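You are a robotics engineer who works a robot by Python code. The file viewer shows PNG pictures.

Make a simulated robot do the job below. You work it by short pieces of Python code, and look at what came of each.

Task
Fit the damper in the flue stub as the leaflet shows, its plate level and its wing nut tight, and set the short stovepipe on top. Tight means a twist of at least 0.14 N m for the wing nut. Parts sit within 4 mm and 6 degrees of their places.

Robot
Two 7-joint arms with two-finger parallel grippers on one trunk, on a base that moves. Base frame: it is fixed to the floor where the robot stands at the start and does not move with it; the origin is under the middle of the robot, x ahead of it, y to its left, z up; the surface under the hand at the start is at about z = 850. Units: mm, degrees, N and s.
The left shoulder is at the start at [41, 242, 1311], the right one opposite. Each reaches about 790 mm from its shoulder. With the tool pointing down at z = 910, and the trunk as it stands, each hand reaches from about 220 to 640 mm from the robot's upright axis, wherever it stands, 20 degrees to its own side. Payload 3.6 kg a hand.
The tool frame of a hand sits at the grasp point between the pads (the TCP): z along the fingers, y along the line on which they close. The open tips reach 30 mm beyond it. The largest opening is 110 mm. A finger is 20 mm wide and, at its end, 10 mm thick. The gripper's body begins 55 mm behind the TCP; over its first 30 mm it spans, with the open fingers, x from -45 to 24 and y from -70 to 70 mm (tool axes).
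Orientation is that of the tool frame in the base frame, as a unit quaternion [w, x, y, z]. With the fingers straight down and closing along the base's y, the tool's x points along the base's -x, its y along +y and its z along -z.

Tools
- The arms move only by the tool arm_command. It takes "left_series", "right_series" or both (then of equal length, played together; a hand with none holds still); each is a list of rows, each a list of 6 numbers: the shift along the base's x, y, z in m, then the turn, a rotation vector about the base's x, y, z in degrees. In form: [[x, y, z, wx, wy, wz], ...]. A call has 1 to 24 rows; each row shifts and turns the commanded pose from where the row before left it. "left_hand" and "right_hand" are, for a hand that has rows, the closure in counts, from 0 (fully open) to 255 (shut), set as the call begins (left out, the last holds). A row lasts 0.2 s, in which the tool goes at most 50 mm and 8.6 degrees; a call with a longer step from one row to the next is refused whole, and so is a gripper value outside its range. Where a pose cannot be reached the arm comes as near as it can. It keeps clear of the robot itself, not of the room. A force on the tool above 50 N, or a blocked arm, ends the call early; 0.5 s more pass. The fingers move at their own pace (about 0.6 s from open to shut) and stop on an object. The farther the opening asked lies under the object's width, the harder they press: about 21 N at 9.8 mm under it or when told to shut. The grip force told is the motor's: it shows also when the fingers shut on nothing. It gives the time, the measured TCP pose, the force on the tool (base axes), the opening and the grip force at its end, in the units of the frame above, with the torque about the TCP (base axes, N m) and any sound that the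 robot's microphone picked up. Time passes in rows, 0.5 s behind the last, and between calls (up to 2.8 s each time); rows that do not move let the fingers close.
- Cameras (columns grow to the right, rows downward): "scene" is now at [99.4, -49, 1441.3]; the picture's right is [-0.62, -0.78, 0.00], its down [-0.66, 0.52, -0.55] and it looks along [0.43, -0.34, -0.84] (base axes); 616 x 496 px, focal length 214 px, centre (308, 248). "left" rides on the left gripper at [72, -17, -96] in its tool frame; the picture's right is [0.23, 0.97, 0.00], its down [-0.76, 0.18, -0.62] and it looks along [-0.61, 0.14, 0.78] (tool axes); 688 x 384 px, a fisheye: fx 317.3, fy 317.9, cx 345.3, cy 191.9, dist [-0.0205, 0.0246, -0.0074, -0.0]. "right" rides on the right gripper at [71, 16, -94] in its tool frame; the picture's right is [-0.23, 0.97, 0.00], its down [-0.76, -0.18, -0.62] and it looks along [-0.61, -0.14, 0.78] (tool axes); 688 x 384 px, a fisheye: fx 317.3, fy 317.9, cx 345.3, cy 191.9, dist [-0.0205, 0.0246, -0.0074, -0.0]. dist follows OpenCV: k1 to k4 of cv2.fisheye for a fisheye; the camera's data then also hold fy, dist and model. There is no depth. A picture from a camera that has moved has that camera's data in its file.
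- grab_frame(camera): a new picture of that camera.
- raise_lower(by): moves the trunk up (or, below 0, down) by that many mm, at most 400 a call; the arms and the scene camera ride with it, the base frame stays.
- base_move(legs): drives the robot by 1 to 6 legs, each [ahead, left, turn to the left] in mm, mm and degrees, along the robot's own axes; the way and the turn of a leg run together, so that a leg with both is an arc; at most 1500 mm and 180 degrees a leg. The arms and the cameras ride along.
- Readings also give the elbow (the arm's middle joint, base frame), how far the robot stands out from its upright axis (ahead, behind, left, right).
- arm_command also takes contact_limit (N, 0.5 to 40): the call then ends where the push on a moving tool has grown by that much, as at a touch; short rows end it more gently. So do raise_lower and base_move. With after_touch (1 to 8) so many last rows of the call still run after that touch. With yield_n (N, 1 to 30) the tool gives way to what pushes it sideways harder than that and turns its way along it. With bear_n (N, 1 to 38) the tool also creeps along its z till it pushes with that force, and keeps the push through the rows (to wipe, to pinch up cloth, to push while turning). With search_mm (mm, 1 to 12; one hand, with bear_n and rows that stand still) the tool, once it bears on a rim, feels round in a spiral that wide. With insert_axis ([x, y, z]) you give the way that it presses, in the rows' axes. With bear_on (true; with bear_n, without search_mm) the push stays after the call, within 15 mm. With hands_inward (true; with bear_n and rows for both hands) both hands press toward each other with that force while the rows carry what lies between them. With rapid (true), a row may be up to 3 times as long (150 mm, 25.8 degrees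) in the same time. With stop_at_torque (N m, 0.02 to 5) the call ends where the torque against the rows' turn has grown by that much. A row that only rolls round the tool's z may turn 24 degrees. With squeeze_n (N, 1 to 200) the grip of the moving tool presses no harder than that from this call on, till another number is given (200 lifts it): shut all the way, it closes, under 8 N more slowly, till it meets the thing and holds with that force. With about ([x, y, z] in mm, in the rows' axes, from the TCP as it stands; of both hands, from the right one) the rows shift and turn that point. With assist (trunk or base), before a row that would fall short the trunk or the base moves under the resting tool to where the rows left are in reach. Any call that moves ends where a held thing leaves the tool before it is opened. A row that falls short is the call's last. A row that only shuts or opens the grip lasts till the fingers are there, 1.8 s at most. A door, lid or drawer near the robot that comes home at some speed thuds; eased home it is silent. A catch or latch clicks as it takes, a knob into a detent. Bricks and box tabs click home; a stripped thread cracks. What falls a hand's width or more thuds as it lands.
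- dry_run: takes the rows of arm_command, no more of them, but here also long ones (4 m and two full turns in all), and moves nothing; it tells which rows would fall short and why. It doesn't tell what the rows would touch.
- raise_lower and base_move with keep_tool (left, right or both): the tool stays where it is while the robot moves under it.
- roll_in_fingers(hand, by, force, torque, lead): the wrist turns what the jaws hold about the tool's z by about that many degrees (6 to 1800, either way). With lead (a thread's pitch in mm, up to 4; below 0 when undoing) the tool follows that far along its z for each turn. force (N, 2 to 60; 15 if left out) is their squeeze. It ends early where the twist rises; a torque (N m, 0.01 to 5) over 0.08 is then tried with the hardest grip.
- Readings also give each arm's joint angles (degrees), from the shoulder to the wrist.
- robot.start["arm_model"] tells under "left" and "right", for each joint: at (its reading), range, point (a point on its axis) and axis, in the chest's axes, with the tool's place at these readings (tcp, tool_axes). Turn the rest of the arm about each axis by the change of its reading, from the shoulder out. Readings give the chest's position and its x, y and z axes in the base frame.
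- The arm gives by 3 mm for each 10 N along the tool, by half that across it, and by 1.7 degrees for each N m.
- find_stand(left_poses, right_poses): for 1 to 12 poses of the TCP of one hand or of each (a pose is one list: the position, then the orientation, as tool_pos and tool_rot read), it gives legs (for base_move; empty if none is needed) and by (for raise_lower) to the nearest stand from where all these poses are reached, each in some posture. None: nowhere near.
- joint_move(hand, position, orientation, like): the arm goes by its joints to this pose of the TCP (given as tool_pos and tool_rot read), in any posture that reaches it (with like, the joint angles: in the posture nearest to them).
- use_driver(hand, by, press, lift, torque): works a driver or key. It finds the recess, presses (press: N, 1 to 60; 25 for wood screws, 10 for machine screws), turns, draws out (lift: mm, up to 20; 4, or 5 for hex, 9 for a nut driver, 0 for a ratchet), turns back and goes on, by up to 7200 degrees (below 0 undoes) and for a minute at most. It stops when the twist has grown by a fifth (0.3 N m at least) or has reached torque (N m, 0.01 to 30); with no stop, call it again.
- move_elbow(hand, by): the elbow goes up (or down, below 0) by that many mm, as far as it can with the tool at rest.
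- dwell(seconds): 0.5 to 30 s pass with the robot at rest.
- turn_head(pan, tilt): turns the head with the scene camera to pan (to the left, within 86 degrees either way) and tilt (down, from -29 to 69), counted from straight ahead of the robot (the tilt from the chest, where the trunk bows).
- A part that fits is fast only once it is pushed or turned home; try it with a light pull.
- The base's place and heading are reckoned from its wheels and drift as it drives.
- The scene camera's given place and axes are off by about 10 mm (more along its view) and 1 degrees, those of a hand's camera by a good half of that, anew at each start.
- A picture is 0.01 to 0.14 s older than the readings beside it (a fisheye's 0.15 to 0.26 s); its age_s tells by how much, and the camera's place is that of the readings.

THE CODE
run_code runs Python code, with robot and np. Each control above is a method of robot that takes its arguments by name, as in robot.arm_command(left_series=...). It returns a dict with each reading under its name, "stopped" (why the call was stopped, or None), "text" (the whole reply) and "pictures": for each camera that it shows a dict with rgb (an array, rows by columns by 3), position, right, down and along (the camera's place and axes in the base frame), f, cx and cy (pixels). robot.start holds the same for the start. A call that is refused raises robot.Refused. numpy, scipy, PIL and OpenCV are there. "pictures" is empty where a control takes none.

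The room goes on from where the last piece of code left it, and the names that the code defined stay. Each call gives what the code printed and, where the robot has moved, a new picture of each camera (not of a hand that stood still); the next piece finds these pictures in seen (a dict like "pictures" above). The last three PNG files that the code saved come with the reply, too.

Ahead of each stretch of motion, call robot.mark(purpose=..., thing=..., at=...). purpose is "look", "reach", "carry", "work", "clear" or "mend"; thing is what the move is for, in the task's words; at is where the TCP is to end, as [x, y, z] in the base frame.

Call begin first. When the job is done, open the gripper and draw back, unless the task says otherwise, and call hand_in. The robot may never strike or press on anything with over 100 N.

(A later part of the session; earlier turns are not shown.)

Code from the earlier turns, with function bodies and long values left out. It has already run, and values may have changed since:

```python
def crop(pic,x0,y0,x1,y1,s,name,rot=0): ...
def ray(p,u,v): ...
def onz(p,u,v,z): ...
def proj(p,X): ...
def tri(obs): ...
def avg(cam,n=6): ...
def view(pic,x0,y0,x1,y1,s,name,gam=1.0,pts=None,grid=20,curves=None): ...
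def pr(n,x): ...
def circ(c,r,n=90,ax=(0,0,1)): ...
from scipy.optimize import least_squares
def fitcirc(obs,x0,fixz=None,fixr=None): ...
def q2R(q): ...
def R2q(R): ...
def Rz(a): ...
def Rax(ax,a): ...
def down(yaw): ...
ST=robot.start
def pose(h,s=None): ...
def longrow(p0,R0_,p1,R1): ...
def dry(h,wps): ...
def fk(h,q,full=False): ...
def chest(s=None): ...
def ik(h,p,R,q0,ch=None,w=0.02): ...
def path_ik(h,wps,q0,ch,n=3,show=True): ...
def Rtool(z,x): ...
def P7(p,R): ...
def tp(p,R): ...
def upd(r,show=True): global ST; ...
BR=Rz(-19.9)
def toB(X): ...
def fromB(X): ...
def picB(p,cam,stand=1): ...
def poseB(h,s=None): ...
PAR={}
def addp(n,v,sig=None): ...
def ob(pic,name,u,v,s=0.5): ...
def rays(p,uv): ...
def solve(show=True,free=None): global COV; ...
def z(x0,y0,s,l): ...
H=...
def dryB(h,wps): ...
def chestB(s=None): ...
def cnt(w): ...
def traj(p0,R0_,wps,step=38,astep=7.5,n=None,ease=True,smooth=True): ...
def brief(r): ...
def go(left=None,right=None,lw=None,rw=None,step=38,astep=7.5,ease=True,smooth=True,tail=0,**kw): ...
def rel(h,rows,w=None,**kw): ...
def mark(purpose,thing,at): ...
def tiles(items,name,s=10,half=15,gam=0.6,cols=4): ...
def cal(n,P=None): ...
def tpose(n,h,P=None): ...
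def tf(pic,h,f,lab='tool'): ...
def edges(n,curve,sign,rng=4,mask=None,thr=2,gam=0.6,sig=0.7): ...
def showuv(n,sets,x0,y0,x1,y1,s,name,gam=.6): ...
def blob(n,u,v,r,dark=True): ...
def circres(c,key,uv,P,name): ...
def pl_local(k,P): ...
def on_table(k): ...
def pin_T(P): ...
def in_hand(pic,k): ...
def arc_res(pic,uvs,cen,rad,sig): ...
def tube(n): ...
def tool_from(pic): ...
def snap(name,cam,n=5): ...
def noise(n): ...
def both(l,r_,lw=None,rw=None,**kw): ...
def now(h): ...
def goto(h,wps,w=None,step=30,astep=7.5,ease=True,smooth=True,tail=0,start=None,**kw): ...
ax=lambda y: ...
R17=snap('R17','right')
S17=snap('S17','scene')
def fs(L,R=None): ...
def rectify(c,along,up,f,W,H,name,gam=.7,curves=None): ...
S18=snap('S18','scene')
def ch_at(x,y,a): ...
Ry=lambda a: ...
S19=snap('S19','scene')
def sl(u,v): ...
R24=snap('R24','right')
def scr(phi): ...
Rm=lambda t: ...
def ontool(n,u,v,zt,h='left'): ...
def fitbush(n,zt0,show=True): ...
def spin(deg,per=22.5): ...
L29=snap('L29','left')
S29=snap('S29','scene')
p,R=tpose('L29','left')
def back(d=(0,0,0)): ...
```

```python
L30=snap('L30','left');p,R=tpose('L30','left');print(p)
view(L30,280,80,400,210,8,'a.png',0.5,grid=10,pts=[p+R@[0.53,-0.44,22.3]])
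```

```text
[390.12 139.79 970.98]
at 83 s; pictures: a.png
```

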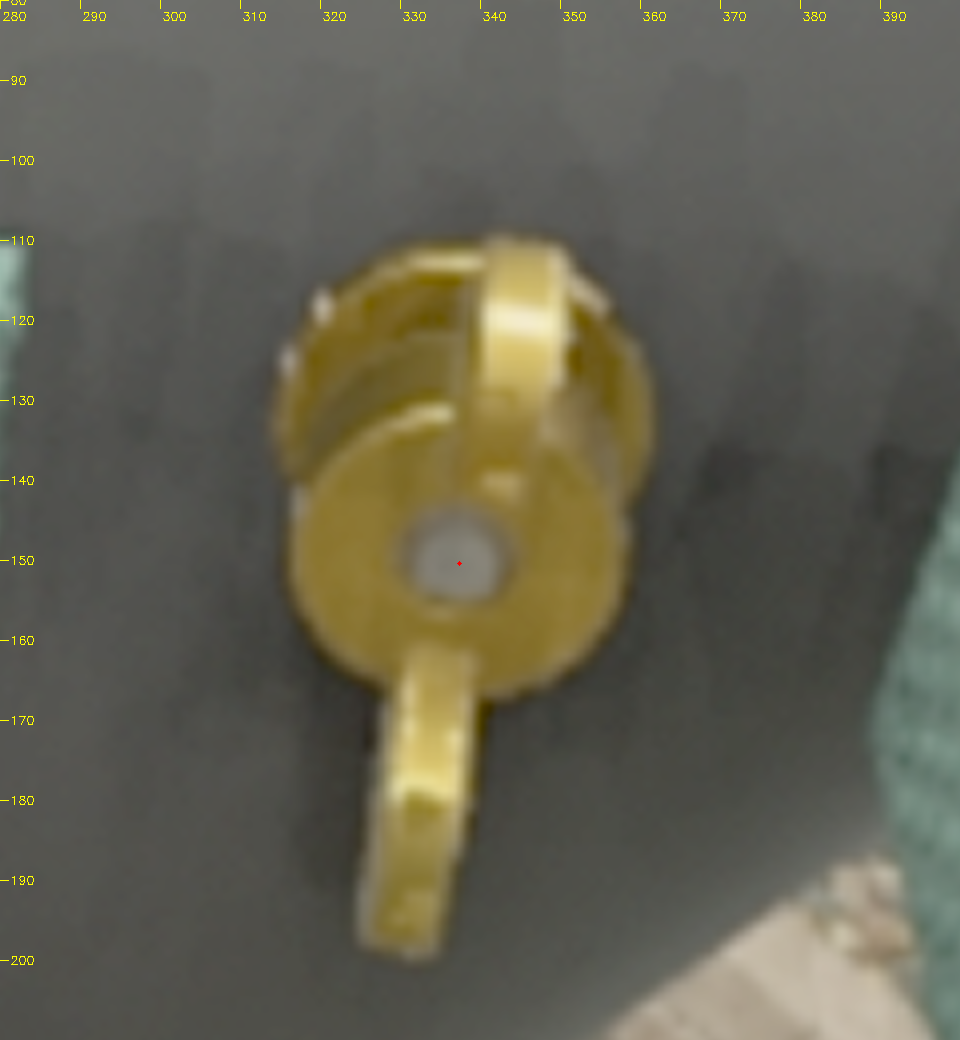

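```python
def stroke(deg=180,per=22.5,tq=0.1):
    return rel('left',[[0,0,0],[0,0,0]]+spin(deg,per),w=0,bear_n=2,stop_at_torque=tq)
r=stroke()
if not r['stopped']: r=back()
```

```text
t 86.5 stopped: None
left p [389.4 138.4 970. ] x [-0.569, -0.005, -0.822] z [-0.014, -1.0, 0.015] F [-0.2  2.6 -0.7] M [ 0.11  0.02 -0.01] w 17.1 g 21.4 q [  11.    8.    6.   80.  139. -121.  -15.]
right p [ 389.  -109.3  988. ] x [-0.003, -1.0, -0.009] z [-0.006, 0.009, -1.0] F [-0.9 -0.8  2. ] M [ 0.01  0.01 -0.07] w 23.8 g 21.2 q [ 81.  33. -99. 109. 103. -94.  17.]
  > left joints allow a turn about the tool's z of: [100.0, -220.0]
t 89.1 stopped: None
left p [388.9 138.2 972. ] x [0.577, 0.005, 0.817] z [-0.009, -1.0, 0.012] F [ 0.2 -0.3  0.5] M [ 0.01 -0.02  0.02] w 52.1 g 0.1 q [ 16.  33. -29.  81. 154. -86. 138.]
right p [ 389.  -109.2  988. ] x [-0.003, -1.0, -0.007] z [-0.007, 0.007, -1.0] F [-1.6 -0.2  1.2] M [-0.01 -0.03 -0.05] w 23.8 g 20.9 q [ 81.  32. -99. 109. 103. -94.  17.]
  > left joints allow a turn about the tool's z of: [260.0, -40.0]
at 89 s; pictures: scene
```

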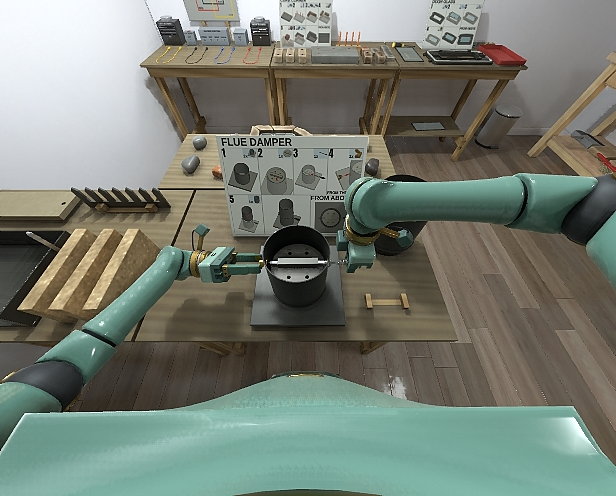

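```python
L31=snap('L31','left');p,R=tpose('L31','left');print(p)
tiles([(L30,337,133),(L31,337,133)],'a.png',s=10,half=34,gam=.5,cols=2)
```

```text
[388.5  137.31 972.84]
at 89 s; pictures: a.png
```

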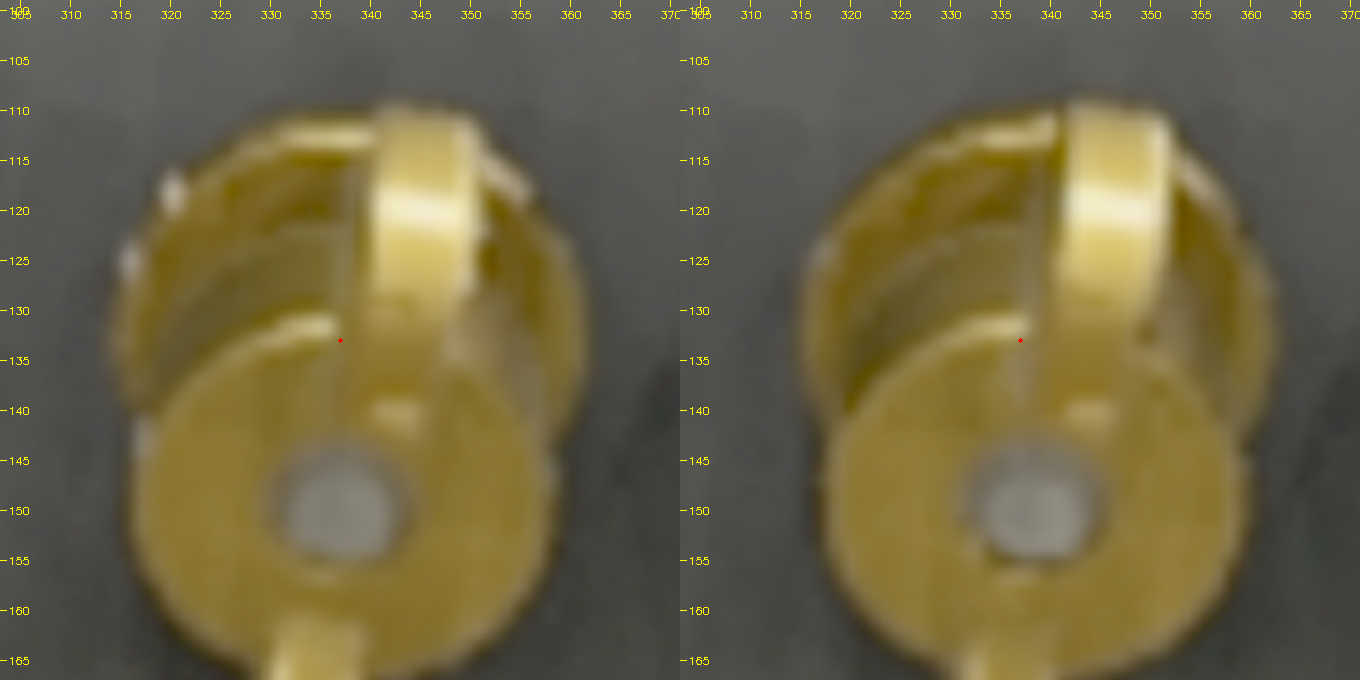

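```python
import io,contextlib
def short(r,tag):
    p,R=poseB('left');print(tag,r['time_s'],r['stopped'],'p',p,'phi %.0f'%np.degrees(np.arctan2(R[0,0],R[2,0])),'F',np.array(r['left_ft_force'])@BR,'M',np.array(r['left_moment'])@BR,'w',r['left_grip_width'],'| R M',np.array(r['right_moment'])@BR,'F',np.array(r['right_ft_force'])@BR,[l for l in r['text'].split('\n') if 'sound' in l or 'heard' in l])
def quiet(f,*a,**k):
    with contextlib.redirect_stdout(io.StringIO()): return f(*a,**k)
for i in range(5):
    r=quiet(stroke);short(r,'turn')
    if r['stopped']: break
    r=quiet(back);short(r,'back')
```

```text
turn 92.1 None p [389.17 138.86 971.  ] phi -145 F [0.22 1.14 0.7 ] M [0.04 0.05 0.02] w 15.7 | R M [ 0.01  0.01 -0.04] F [-1.68 -0.93  1.4 ] []
back 94.6 None p [389.27 138.89 971.4 ] phi 35 F [ 0.18  0.38 -0.3 ] M [ 0.01 -0.01  0.  ] w 51.9 | R M [-0.01  0.05 -0.03] F [-1.38 -0.29  1.  ] []
turn 98.1 None p [388.03 137.91 971.4 ] phi -145 F [-0.58  1.6  -0.2 ] M [0.08 0.05 0.  ] w 16.3 | R M [ 0.06  0.02 -0.06] F [-1.21 -0.76 -0.1 ] []
back 100.6 None p [389.18 137.37 971.2 ] phi 35 F [1.07 0.28 0.3 ] M [-0.02 -0.02  0.01] w 51.7 | R M [ 0.04  0.01 -0.1 ] F [-1.24  1.36  0.8 ] []
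turn 103.9 None p [388.93 136.01 970.4 ] phi -145 F [-0.64  0.3   2.3 ] M [-0.02  0.06  0.01] w 16.0 | R M [ 0.05 -0.01 -0.05] F [-0.48  1.32  0.7 ] []
back 106.4 None p [387.83 134.33 970.8 ] phi 36 F [0.3  0.64 0.1 ] M [-0.    0.03  0.  ] w 52.1 | R M [ 0.02 -0.   -0.06] F [-1.72  1.82  1.3 ] []
turn 109.6 None p [388.   134.18 970.8 ] phi -145 F [-0.24  1.83  0.5 ] M [ 0.    0.05 -0.06] w 16.0 | R M [ 0.04 -0.01 -0.02] F [-1.13 -0.41  0.5 ] []
back 112.1 None p [389.46 133.96 972.  ] phi 35 F [0.28 0.1  0.  ] M [ 0.02 -0.02 -0.02] w 51.6 | R M [ 0.04  0.06 -0.07] F [-1.99  1.09  1.1 ] []
turn 115.4 None p [389.44 133.42 972.1 ] phi -145 F [3.21 1.7  1.6 ] M [0.05 0.02 0.05] w 16.1 | R M [ 0.01  0.01 -0.05] F [-2.02 -0.3   2.  ] []
back 117.9 None p [388.81 133.41 971.  ] phi 35 F [-0.29  0.21 -0.4 ] M [0.01 0.   0.03] w 52.2 | R M [-0.02 -0.01 -0.05] F [-0.77  0.36  0.5 ] []
at 118 s; pictures: scene, left
```

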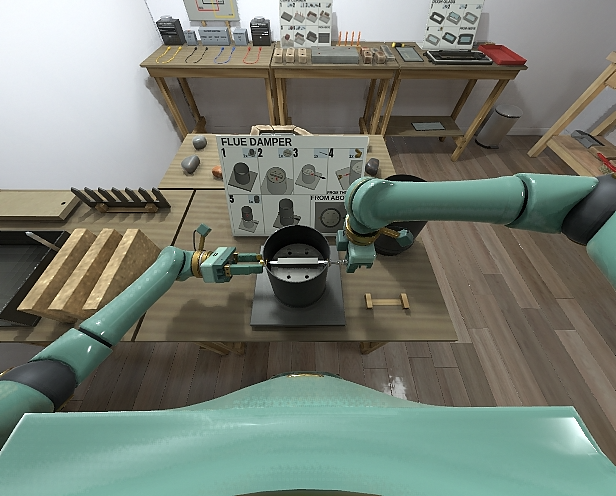

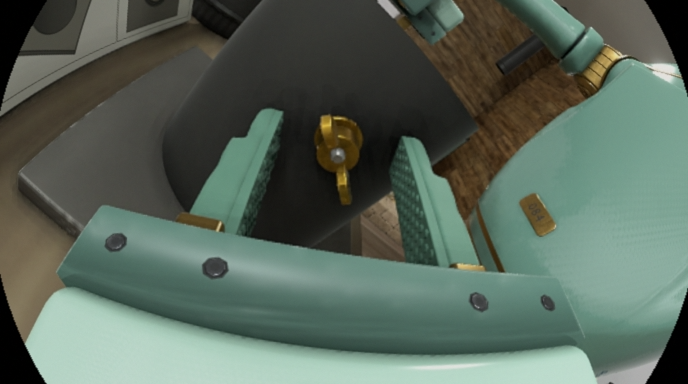

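```python
L32=snap('L32','left');S32=snap('S32','scene');p,R=tpose('L32','left');print(p,R)
tiles([(L31,337,133),(L32,337,133)],'a.png',s=10,half=34,gam=.5,cols=2)
view(S32,235,240,345,290,12,'b.png',0.7,grid=5)
```

```text
[388.65 132.67 973.1 ] [[ 0.58 -0.82  0.01]
 [ 0.   -0.01 -1.  ]
 [ 0.82  0.58 -0.  ]]
at 118 s; pictures: a.png, b.png
```

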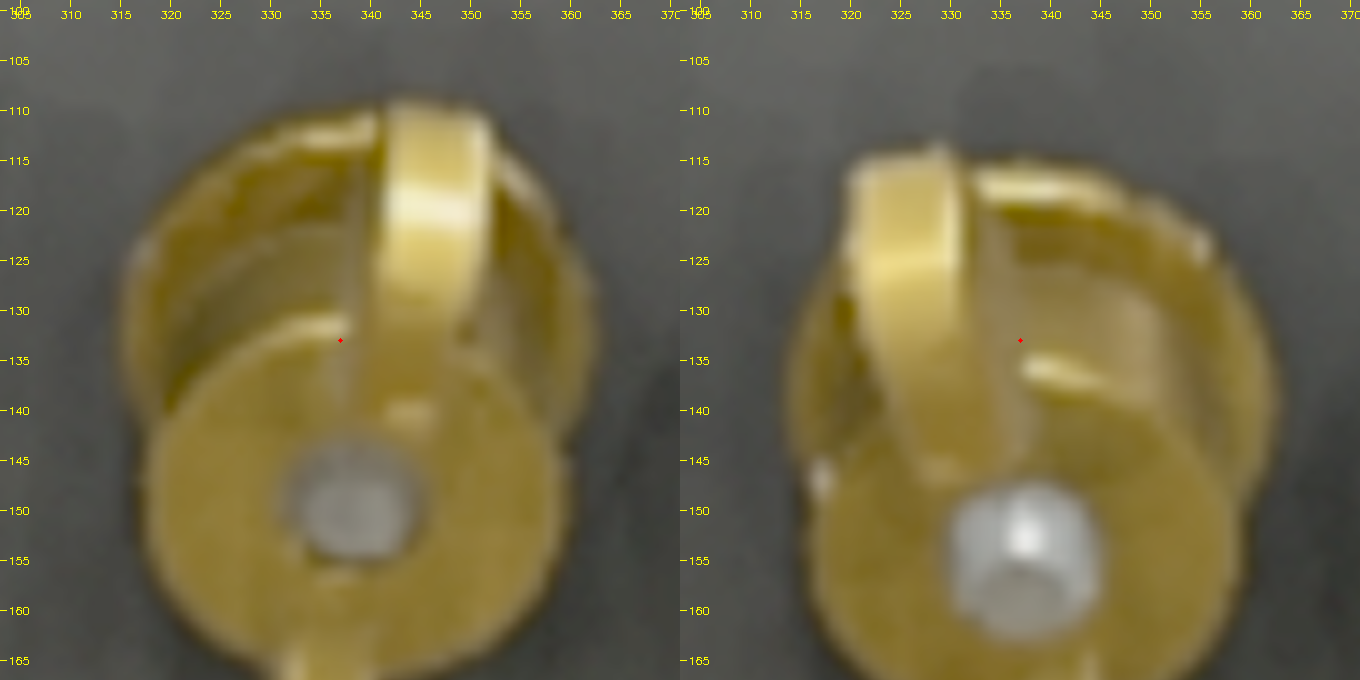

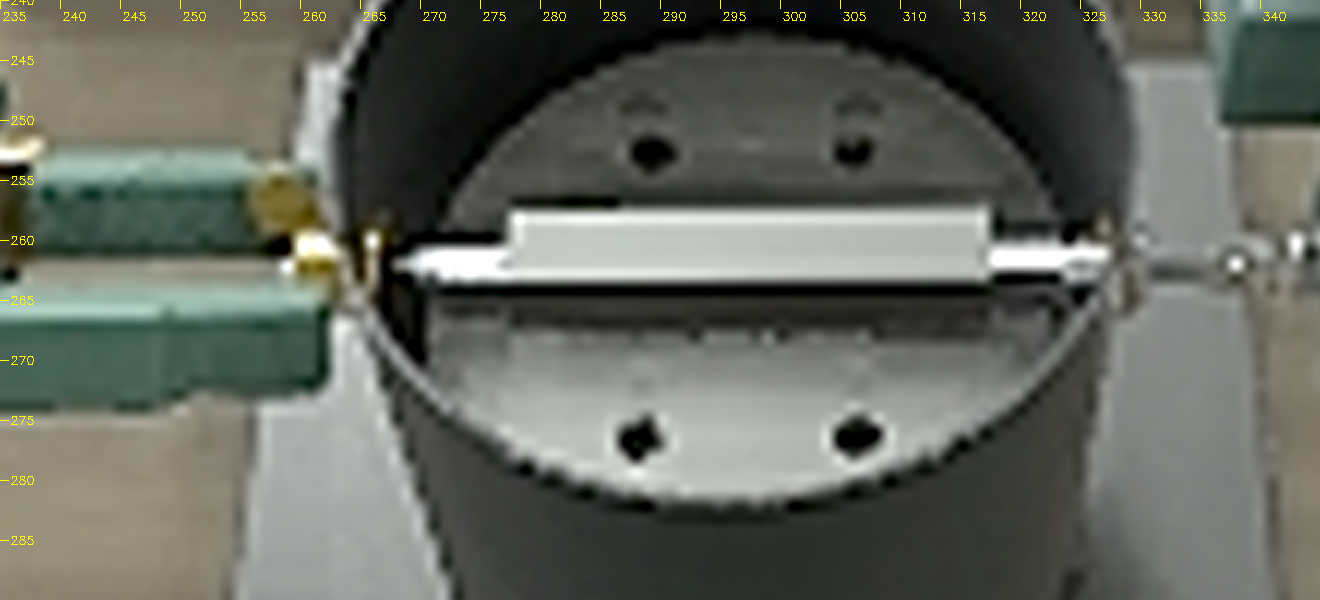

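```python
R32=snap('R32','right')
tiles([(R17,345,150),(R24,345,150),(R32,345,150)],'a.png',s=3,half=80,gam=.7,cols=3)
for n,hub,tip,w1,w2 in(('L30',(336.8,149.3),(337,150.7),(345,112),(330.5,198)),('L31',(338.1,149.3),(338.5,150.7),(346.7,112),(332,198)),('L32',(337.1,154),(337.2,159.3),(325.5,116),(346,202))):
    print(n,ontool(n,*hub,22.3),ontool(n,*tip,22.3),ontool(n,*w1,14),ontool(n,*w2,9))
view(L32,280,80,400,210,8,'b.png',0.5,grid=10)
```

```text
L30 [ 1.  -0.8 22.3] [ 0.34 -0.57 22.3 ] [22.13 -2.07 14.  ] [-14.97   0.22   9.  ]
L31 [ 1.12 -0.26 22.3 ] [ 0.49  0.05 22.3 ] [22.27 -1.45 14.  ] [-14.83   0.84   9.  ]
L32 [-1.25 -0.18 22.3 ] [-3.87  0.43 22.3 ] [18.94 -8.78 14.  ] [-15.62   7.06   9.  ]
at 118 s; pictures: a.png, b.png
```

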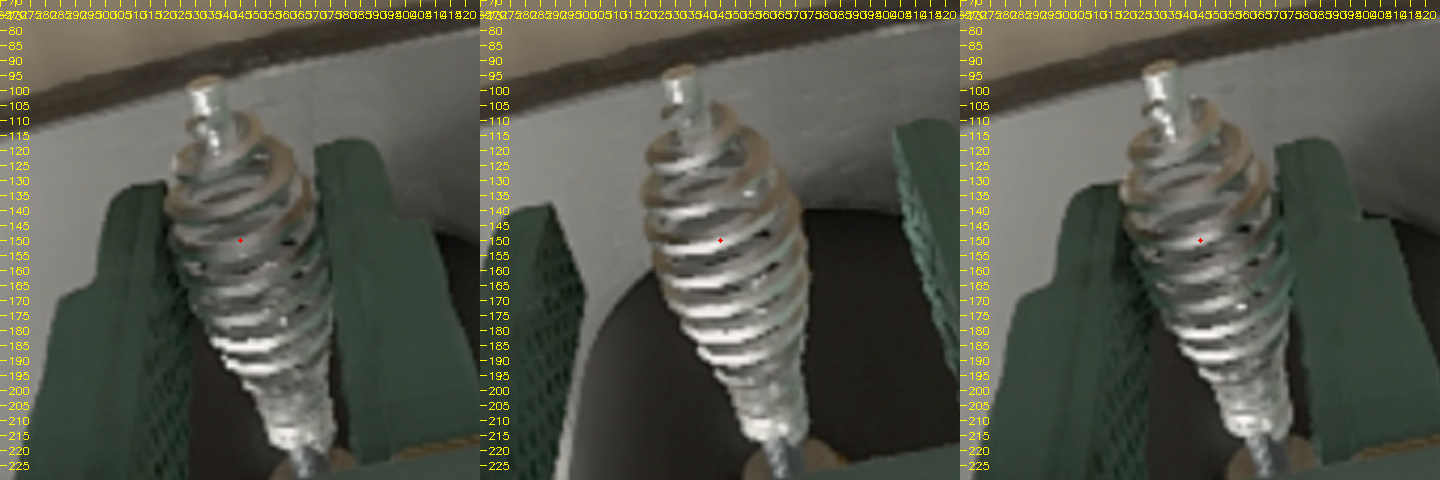

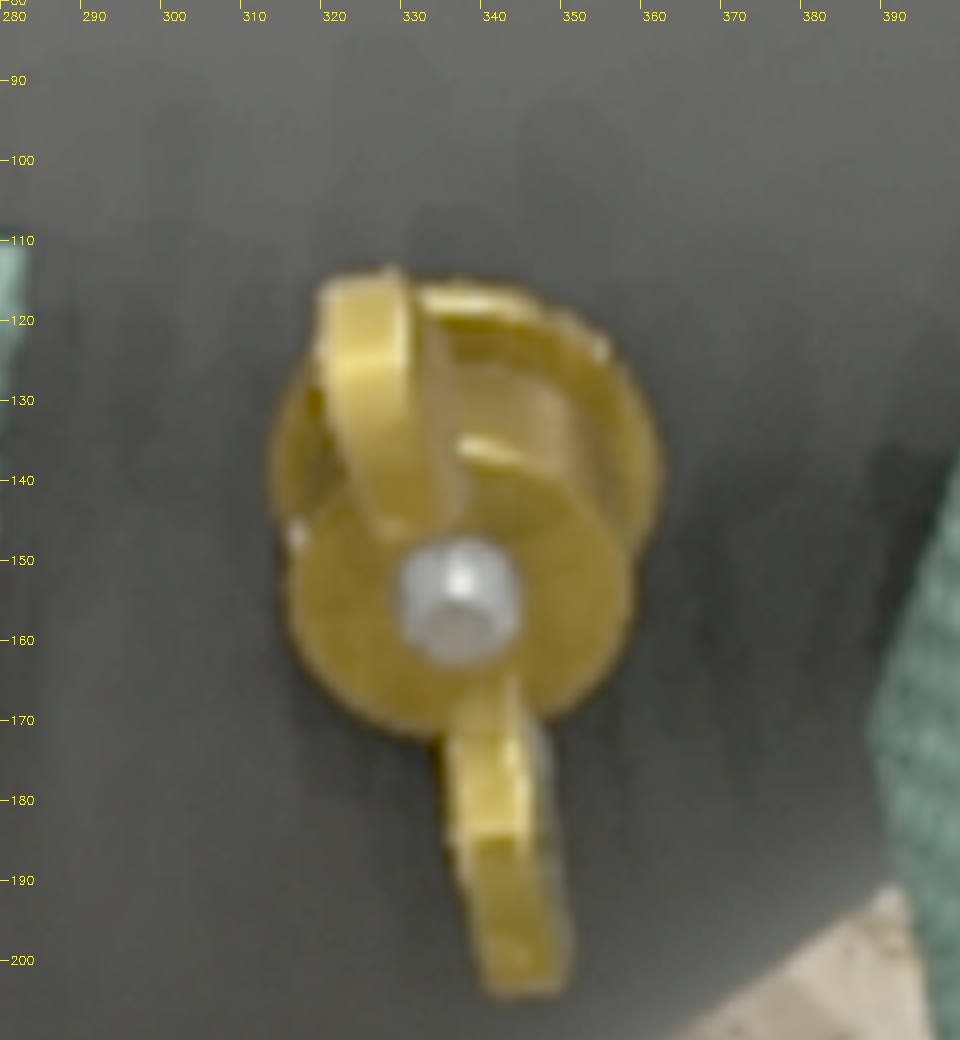

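```python
def plate_pts(x,keys):
    # x: centre of the rod's axis (3), roll about the rod (deg)
    Q=Ry(x[3])@Rz(-90.3);return np.array([x[:3]+Q@(pl_local(k,PAR)-[0,0,8.3]) for k in keys])
def plate_circ(x,r,n=120):
    Q=Ry(x[3]);return np.array([x[:3]+Q@[r*np.cos(a),r*np.sin(a),-8.3] for a in np.linspace(0,2*np.pi,n,endpoint=False)])
def cen(pic,u,v,r=2.6):
    g=pic['rgb'].astype(float).mean(2);Y,X=np.mgrid[:g.shape[0],:g.shape[1]]
    for i in range(3):
        d=np.hypot(X-u,Y-v);bg=np.median(g[(d>r)&(d<r+1.5)]);w=np.clip(bg-g,0,None)*(d<=r);u,v=(w*X).sum()/w.sum(),(w*Y).sum()/w.sum()
    return u,v
def fit_plate(n,obs,show=True,sig=(2,2,.7)):
    c=cal(n);keys=list(obs);uv=np.array([obs[k] for k in keys]);x0=np.array([389.5,22.7,970.6,0])
    s=least_squares(lambda x:np.r_[((proj(c,plate_pts(x,keys))-uv)/.2).ravel(),(x[:3]-x0[:3])/sig],x0)
    if show: print(n,s.x,'+-',np.sqrt(np.diag(np.linalg.inv(s.jac.T@s.jac))),'res',np.abs(s.fun[:-3]).max()*.2)
    return s.x
fit_plate('L18',dict(h1=blob('L18',296.5,58.3,5.5),h3=blob('L18',389.6,78.8,5.5),h2=blob('L18',374.2,128.3,5),t1=(338.7,33.7),t3=(365.7,39.3),t0=(312.3,157.3),t2=(334.3,160.8)),sig=(2,2,2))
def scene_plate(n):
    c=cal(n);uv=proj(c,plate_pts(np.array([389,22.7,970.6,0]),['h0','h1','h2','h3']))
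    o={k:cen(c,*q) for k,q in zip(['h0','h1','h2','h3'],uv)};print({k:np.round(v,2).tolist() for k,v in o.items()});return fit_plate(n,o)
for n in('S24','S25','S29','S32'): x=scene_plate(n)
print([np.round(cen(S17,*a),2) for a in[(287.6,277),(305.6,277)]],[np.round(cen(S18,*a),2) for a in[(287.6,277),(305.6,277)]])
view(S32,255,230,335,290,16,'a.png',0.7,grid=5,curves=[plate_circ(np.r_[x[:3],0],69)],pts=plate_pts(np.r_[x[:3],0],['h0','h1','h2','h3','t0','t1','t2','t3']))
```

```text
L18 [391.89  22.66 970.86  -0.76] +- [0.06 0.11 0.29 0.25] res 0.8738008252669829
{'h0': [305.87, 276.72], 'h1': [287.77, 276.55], 'h2': [306.16, 252.91], 'h3': [289.41, 252.85]}
S24 [388.76  22.34 970.58   5.03] +- [0.45 0.25 0.68 0.73] res 0.19515072704905378
{'h0': [306.31, 276.43], 'h1': [288.21, 276.64], 'h2': [306.31, 252.91], 'h3': [289.62, 252.96]}
S25 [388.58  21.48 970.54   5.5 ] +- [0.45 0.25 0.68 0.72] res 0.09970142349783373
{'h0': [306.33, 276.44], 'h1': [288.29, 276.47], 'h2': [306.32, 252.8], 'h3': [289.61, 252.95]}
S29 [388.7   21.48 970.54   5.49] +- [0.46 0.25 0.68 0.72] res 0.08011546021464255
{'h0': [306.42, 276.36], 'h1': [288.28, 276.51], 'h2': [306.15, 252.73], 'h3': [289.35, 252.77]}
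S32 [388.72  21.58 970.56   5.13] +- [0.46 0.25 0.68 0.73] res 0.1840735277136787
[array([287.5 , 277.01]), array([305.46, 276.97])] [array([287.54, 277.07]), array([305.43, 277.19])]
at 118 s; pictures: a.png
```

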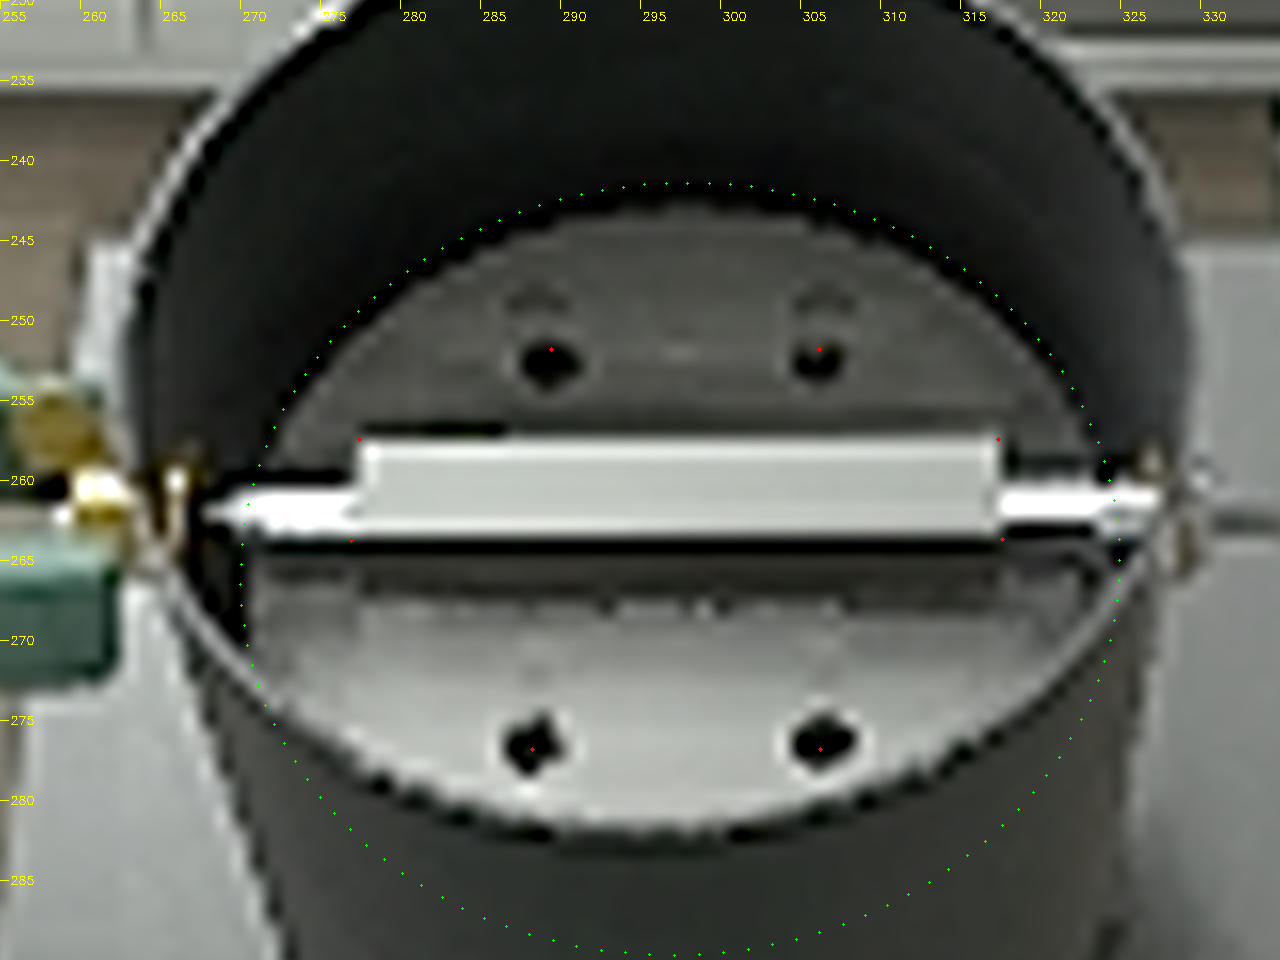

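```python
def fit_plate2(n,obs,x0,sig=(4,4,.7)):
    c=cal(n);keys=list(obs);uv=np.array([obs[k] for k in keys])
    def pts(x):
        P_=plate_pts(x[:4],keys);return x[:3]+(P_-x[:3])@Rz(x[4]).T
    s=least_squares(lambda x:np.r_[((proj(c,pts(x))-uv)/.2).ravel(),(x[:3]-x0[:3])/sig,(x[4]-x0[4])/1],x0)
    print(n,s.x,'+-',np.sqrt(np.diag(np.linalg.inv(s.jac.T@s.jac))),'res',np.abs(s.fun[:-4]).max()*.2);return s.x
view(S18,255,230,335,290,10,'a.png',0.7,grid=5,pts=plate_pts(np.array([390.5,22.7,970.6,0]),['h0','h1','h2','h3']),curves=[plate_circ(np.array([390.5,22.7,970.6,0]),69)])
x0=np.array([387,18,970.6,0,-0.9])
uv=proj(S19,plate_pts(x0[:4],['h0','h1','h2','h3']))
for n in('S19','S20'):
    o={k:cen(cal(n),*q,r=3) for k,q in zip(['h0','h1','h2','h3'],uv)};print(np.round(list(o.values()),1).tolist());x=fit_plate2(n,o,x0)
view(S19,225,245,315,335,10,'b.png',0.7,grid=5,pts=plate_pts(np.r_[x[:3],0],['h0','h1','h2','h3']),curves=[plate_circ(np.r_[x[:3],0],69)])
# the plate on the bench, known to be level, through the same fit
c=cal('S1');keys=['h0','h1','h2','h3'];o=np.array([cen(c,*q,r=2.4) for q in H['S1']])
def f(x): return ((proj(c,[x[:3]+Rz(x[4])@Rax([1,0,0],x[3])@Ry(x[5])@pl_local(k,PAR) for k in keys])-o)/.2).ravel().tolist()+[(x[2]-853)/1]
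s=least_squares(f,[424,271,853,0,22,0]);print(s.x,np.sqrt(np.diag(np.linalg.inv(s.jac.T@s.jac))))
```

```text
[[285.6, 297.9], [267.5, 306.8], [273.5, 274.0], [256.6, 282.0]]
S19 [387.99  17.62 970.72   5.29  -0.91] +- [0.39 0.23 0.69 0.78 0.31] res 0.1424106211593994
[[285.6, 298.1], [267.5, 307.0], [273.6, 274.1], [256.7, 282.0]]
S20 [387.88  17.56 970.71   5.21  -1.1 ] +- [0.39 0.23 0.69 0.79 0.31] res 0.16598570150665637
[424.2  271.15 853.16   0.69  22.15  -0.61] [0.6  0.55 0.98 1.27 0.69 1.47]
at 118 s; pictures: a.png, b.png
```

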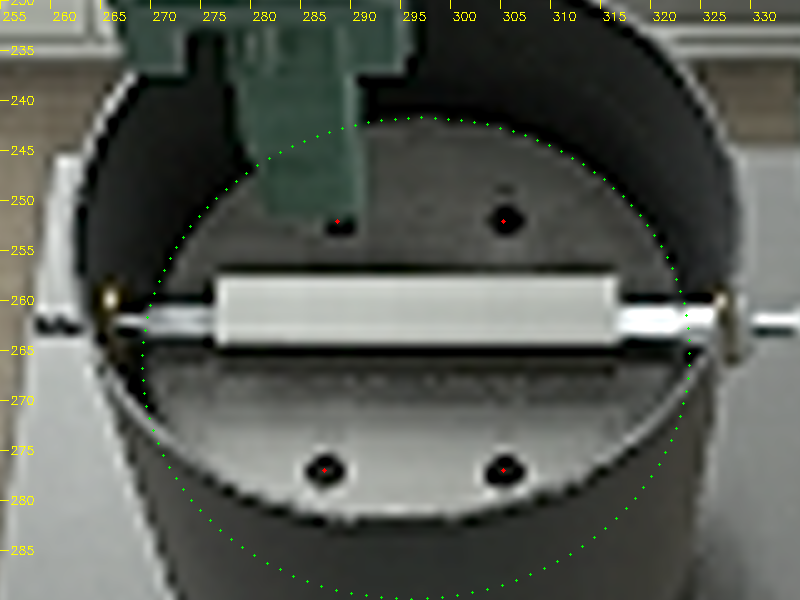

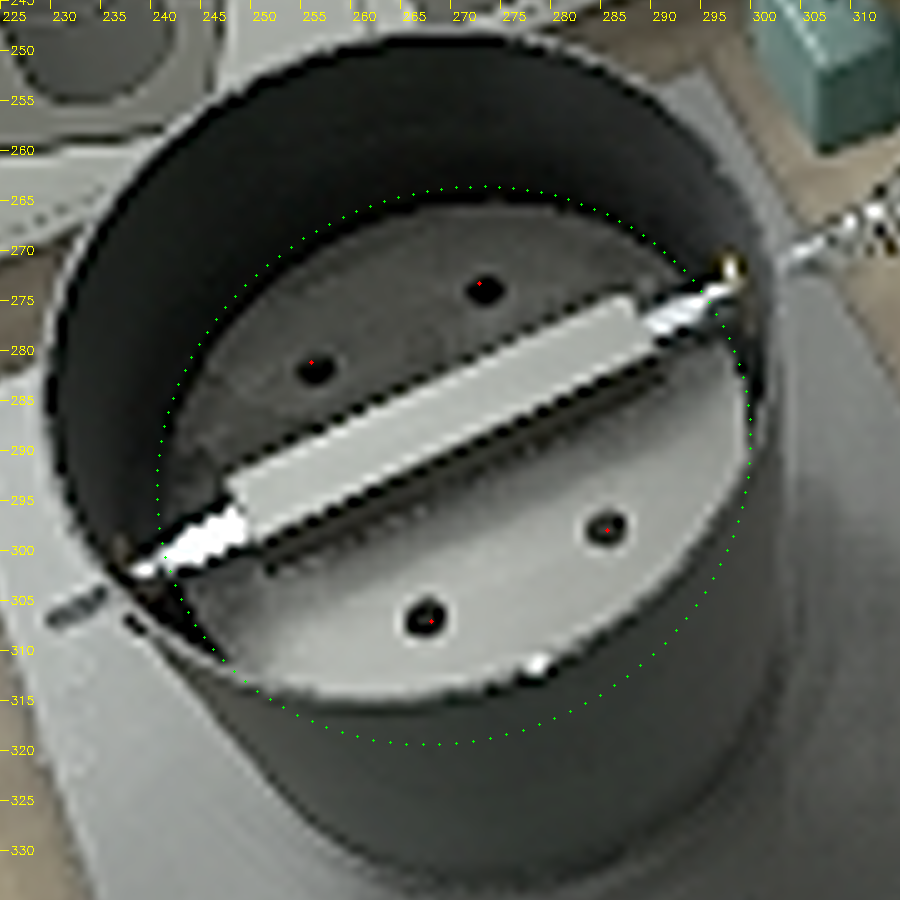

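```python
mark('work','damper handle (level the plate)',[386.5,-110,987.5])
th=np.radians(-5.2);dx=16.5*np.sin(th)
r=both([[0,3.5/2,0]]*2,[[dx/2,0,0,0,-2.6,0]]*2)
```

```text
t 118.8 stopped: None
left p [388.8 136.9 970.8] x [0.575, -0.001, 0.818] z [0.003, -1.0, -0.003] F [ 0.4 -0.9 -0.1] M [0.   0.   0.02] w 52.2 g 0.1 q [ 16.  34. -31.  82. 155. -82. 136.]
right p [ 386.8 -108.4  987.7] x [-0.004, -1.0, -0.004] z [0.088, 0.004, -0.996] F [0.3 0.  0.6] M [ 0.    0.   -0.05] w 23.8 g 20.8 q [  80.   34. -100.  114.   96.  -94.   22.]
  > left joints allow a turn about the tool's z of: [270.0, -40.0]
  > right joints allow a turn about the tool's z of: [150.0, -190.0]
at 119 s; pictures: scene, right, left
```

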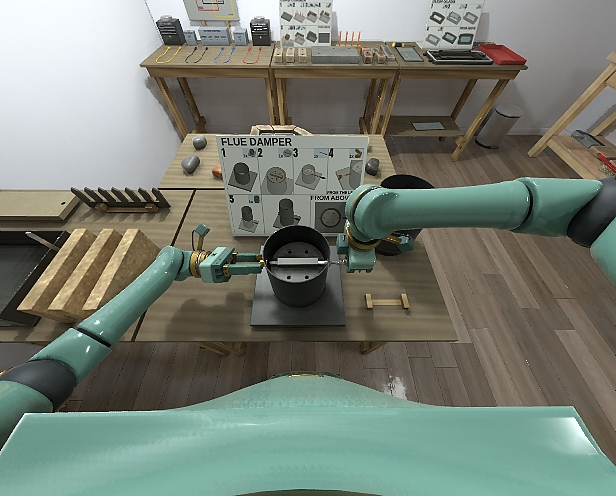

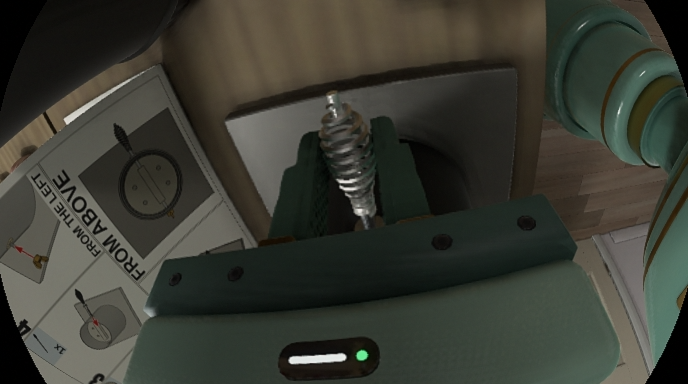

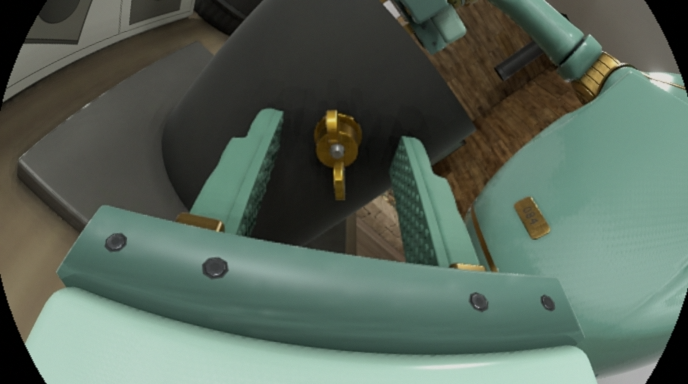

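```python
S33=snap('S33','scene');L33=snap('L33','left');x=scene_plate('S33')
view(S33,255,230,335,290,10,'a.png',0.7,grid=5,curves=[plate_circ(np.r_[x[:3],0],69)],pts=plate_pts(np.r_[x[:3],0],['h0','h1','h2','h3']))
p,R=tpose('L33','left')
view(L33,280,80,400,210,7,'b.png',0.5,grid=10,pts=[p+R@[0.53,-0.44,22.3]])
```

```text
{'h0': [306.34, 276.93], 'h1': [288.36, 276.95], 'h2': [306.09, 251.54], 'h3': [289.37, 251.82]}
S33 [388.82  21.61 970.53  -1.12] +- [0.46 0.25 0.68 0.87] res 0.15397403890381156
at 119 s; pictures: a.png, b.png
```

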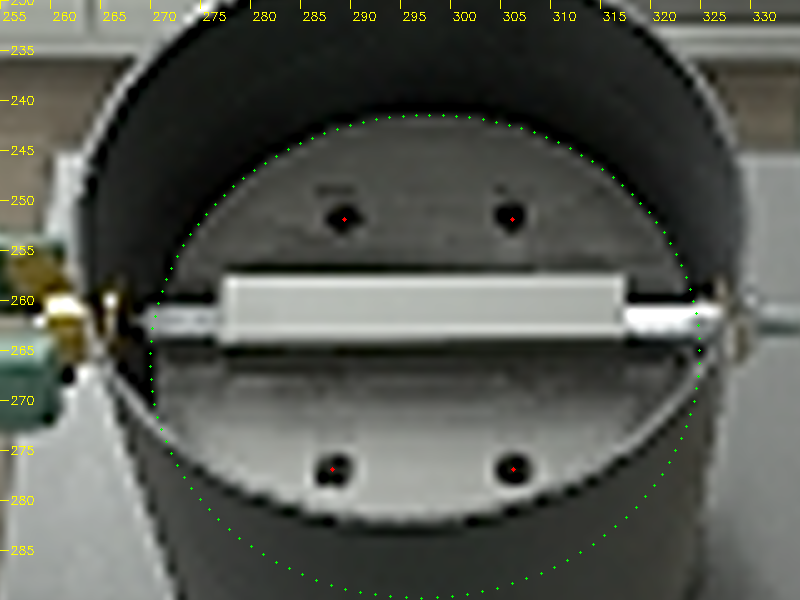

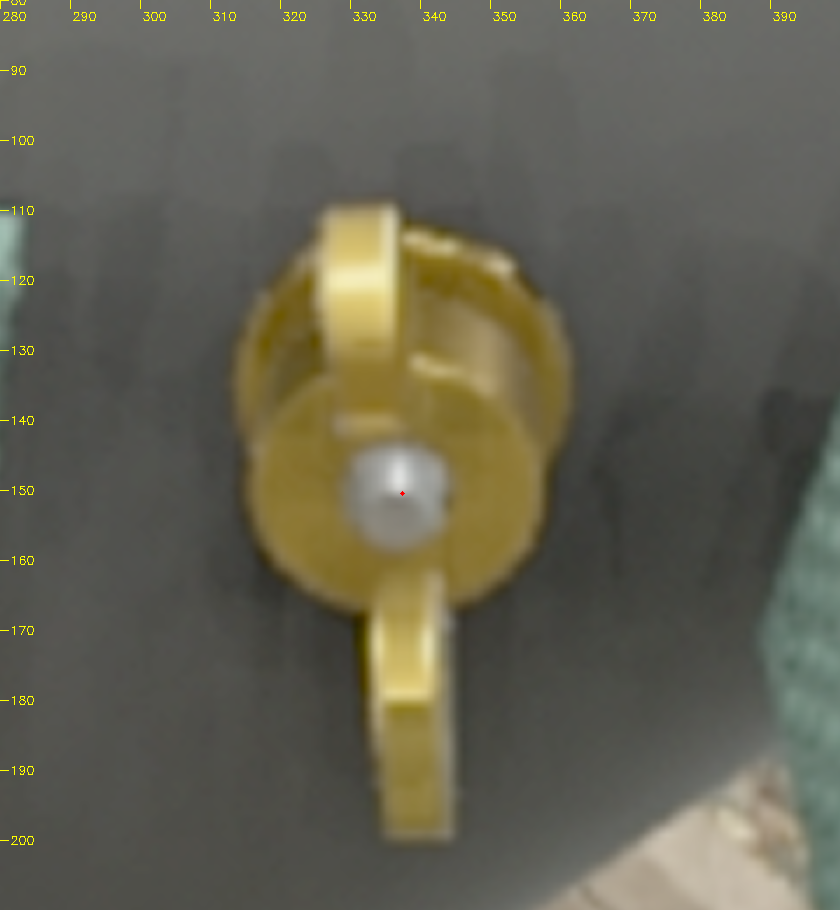

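```python
mark('work','wing nut (run it down and tighten)',[389,135,971])
def stroke2(deg=180,per=9,tq=0.1,pre=2):
    rows=spin(deg,per);n=len(rows);rows=[[0,-1.25*deg/360/n,0]+q[3:] for q in rows]
    return rel('left',[[0,0,0]]*pre+rows,w=0,stop_at_torque=tq)
for i in range(3):
    r=quiet(stroke2);short(r,'turn')
    if r['stopped']: break
    r=quiet(back);short(r,'back')
```

```text
turn 124.4 None p [389.   136.99 970.9 ] phi -145 F [-0.52 -0.61 -0.3 ] M [-0.    0.01  0.  ] w 16.0 | R M [ 0.05  0.06 -0.06] F [-1.41  0.66  0.5 ] []
back 127.0 None p [388.27 137.25 972.1 ] phi 35 F [-0.34 -0.23  0.3 ] M [ 0.01 -0.01 -0.01] w 52.3 | R M [ 0.    0.02 -0.04] F [-0.42  1.44  1.1 ] []
turn 130.3 stopped in row 14 (left hand): the torque grew by the amount asked; the commanded pose is now the measured one p [388.56 137.04 972.4 ] phi -53 F [-1.57 -0.36  0.  ] M [ 0.01 -0.15 -0.06] w 16.2 | R M [ 0.02  0.14 -0.06] F [-0.18 -0.38 -0.5 ] []
at 130 s; pictures: scene, left
```

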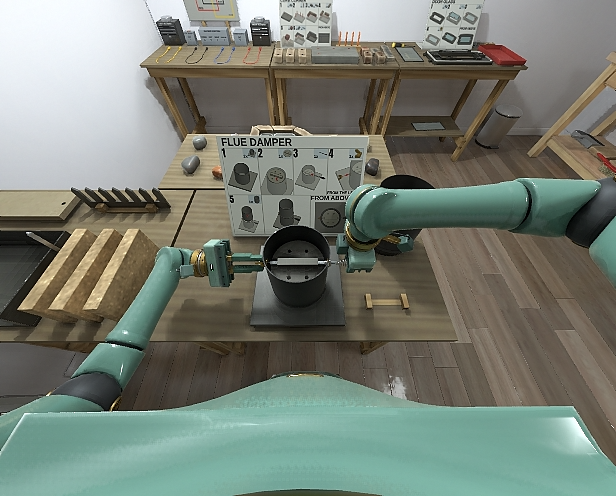

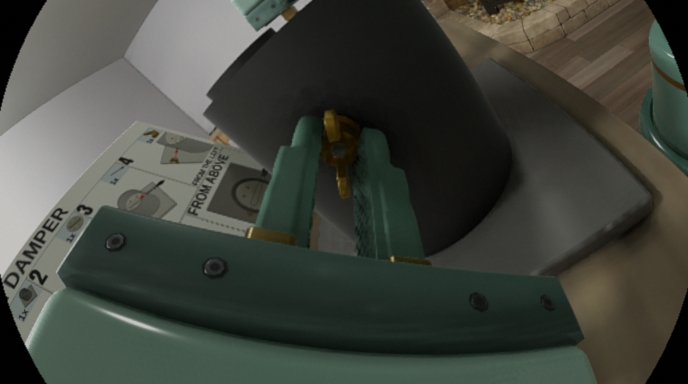

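```python
S34=snap('S34','scene');L34=snap('L34','left');x=scene_plate('S34')
p,R=tpose('L34','left');print(p)
view(L34,280,80,400,210,7,'b.png',0.5,grid=10,pts=[p+R@[0.53,-0.44,22.3]])
print(ST['text'])
```

```text
{'h0': [306.13, 276.86], 'h1': [288.27, 277.05], 'h2': [306.01, 250.7], 'h3': [289.11, 250.78]}
S34 [389.27  22.06 970.6   -6.14] +- [0.47 0.25 0.68 1.04] res 0.11454706108077062
[389.11 137.09 972.72]
time_s: 130.3
left_tool_pos: [363.1, -136.4, 972.4]
left_tool_rot: [-0.337, -0.1, 0.699, -0.623]
left_ft_force: [-1.6, 0.2, 0.0]
left_moment: [-0.04, -0.14, -0.06]
left_grip_width: 16.2
left_gripper_force: 20.8
left_joint angles: [11.0, 21.1, -11.3, 81.4, 143.6, -99.9, 62.7]
left_elbow: [173.7, 164.5, 1019.0]
right_tool_pos: [278.1, -366.5, 987.2]
right_tool_rot: [0.027, -0.572, 0.819, -0.033]
right_ft_force: [-0.3, -0.3, -0.5]
right_moment: [0.07, 0.12, -0.06]
right_grip_width: 23.3
right_gripper_force: 21.0
right_joint angles: [80.2, 33.4, -99.7, 113.1, 95.9, -93.3, 21.4]
right_elbow: [106.9, -598.8, 1239.4]
left joints allow a turn about the tool's z of: [180.0, -130.0]
trunk travel left (down, up): [-423.0, 340.0]
robot x, y, heading: [-51.1, -125.1, -20.0]
stands out: [447.0, 304.0, 413.0, 453.0]
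chest position: [-28.9, -135.0, 1309.0]
chest axes: [[0.9378, -0.342, -0.0604], [0.3426, 0.9395, 0.0], [0.0567, -0.0207, 0.9982]]
head pan, tilt: [0.0, 56.9]
stopped in row 14 (left hand): the torque grew by the amount asked; the commanded pose is now the measured one
at 130 s; pictures: b.png
```

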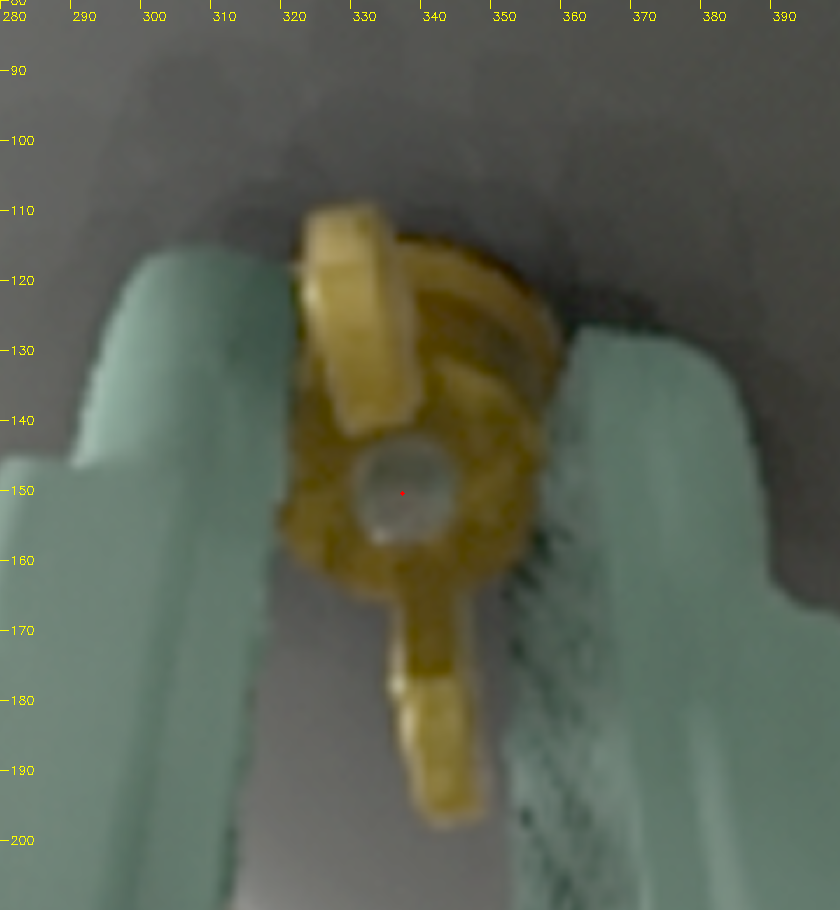

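```python
mark('work','wing nut (tighten) and damper handle (level)',[388,-109,987.5])
def turn_handle(deg,still=3):
    dx=16.5*np.sin(np.radians(deg));return rel('right',[[dx,0,0,0,deg,0]]+[[0,0,0]]*still)
def roll_now(n):
    snap(n,'scene',3);return quiet(scene_plate,n)[3]
for i in range(2):
    r=quiet(turn_handle,2.5);short(r,'handle');print('plate roll',roll_now('S35%d'%i))
```

```text
handle 131.3 None p [388.87 137.05 972.3 ] phi -53 F [-0.15 -0.48  1.1 ] M [-0.01  0.1  -0.04] w 16.2 | R M [ 0.   -0.06 -0.01] F [ 0.61  0.96 -0.3 ] []
plate roll -4.851677897207234
handle 132.2 None p [389.24 137.5  971.3 ] phi -53 F [0.34 1.72 1.  ] M [-0.01  0.08 -0.02] w 16.2 | R M [-0.02 -0.09  0.  ] F [-1.32 -2.82  0.1 ] []
plate roll -3.98163519774891
at 132 s; pictures: scene, right
```

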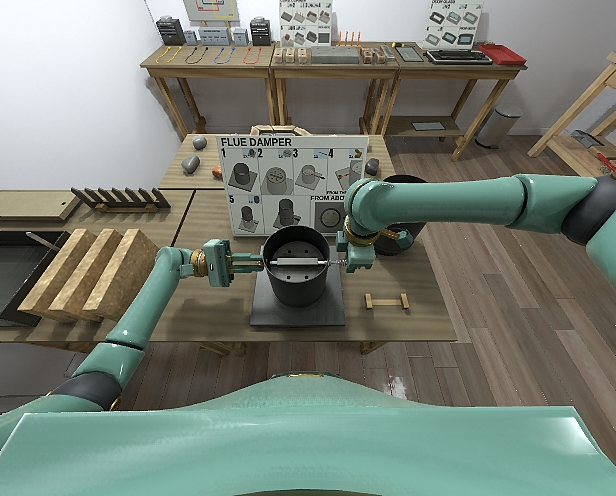

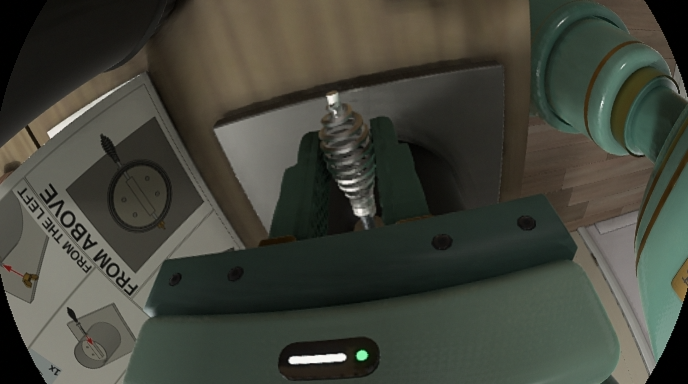

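```python
L36=snap('L36','left');R36=snap('R36','right');print(roll_now('S36'),ST['right_grip_width'])
tiles([(L34,338,152),(L36,338,152)],'a.png',s=6,half=52,gam=.45,cols=2)
tiles([(R32,338,120),(R36,338,120)],'b.png',s=9,half=34,gam=.7,cols=2)
r=upd(robot.dwell(seconds=1),False);short(r,'dwell')
```

```text
-3.993057974009194 22.9
dwell 133.2 None p [389.21 137.59 971.3 ] phi -53 F [-0.33 -0.55  1.3 ] M [-0.04  0.1  -0.01] w 16.2 | R M [ 0.01 -0.07 -0.02] F [-0.48 -3.68 -0.9 ] []
at 133 s; pictures: scene, a.png, b.png
```

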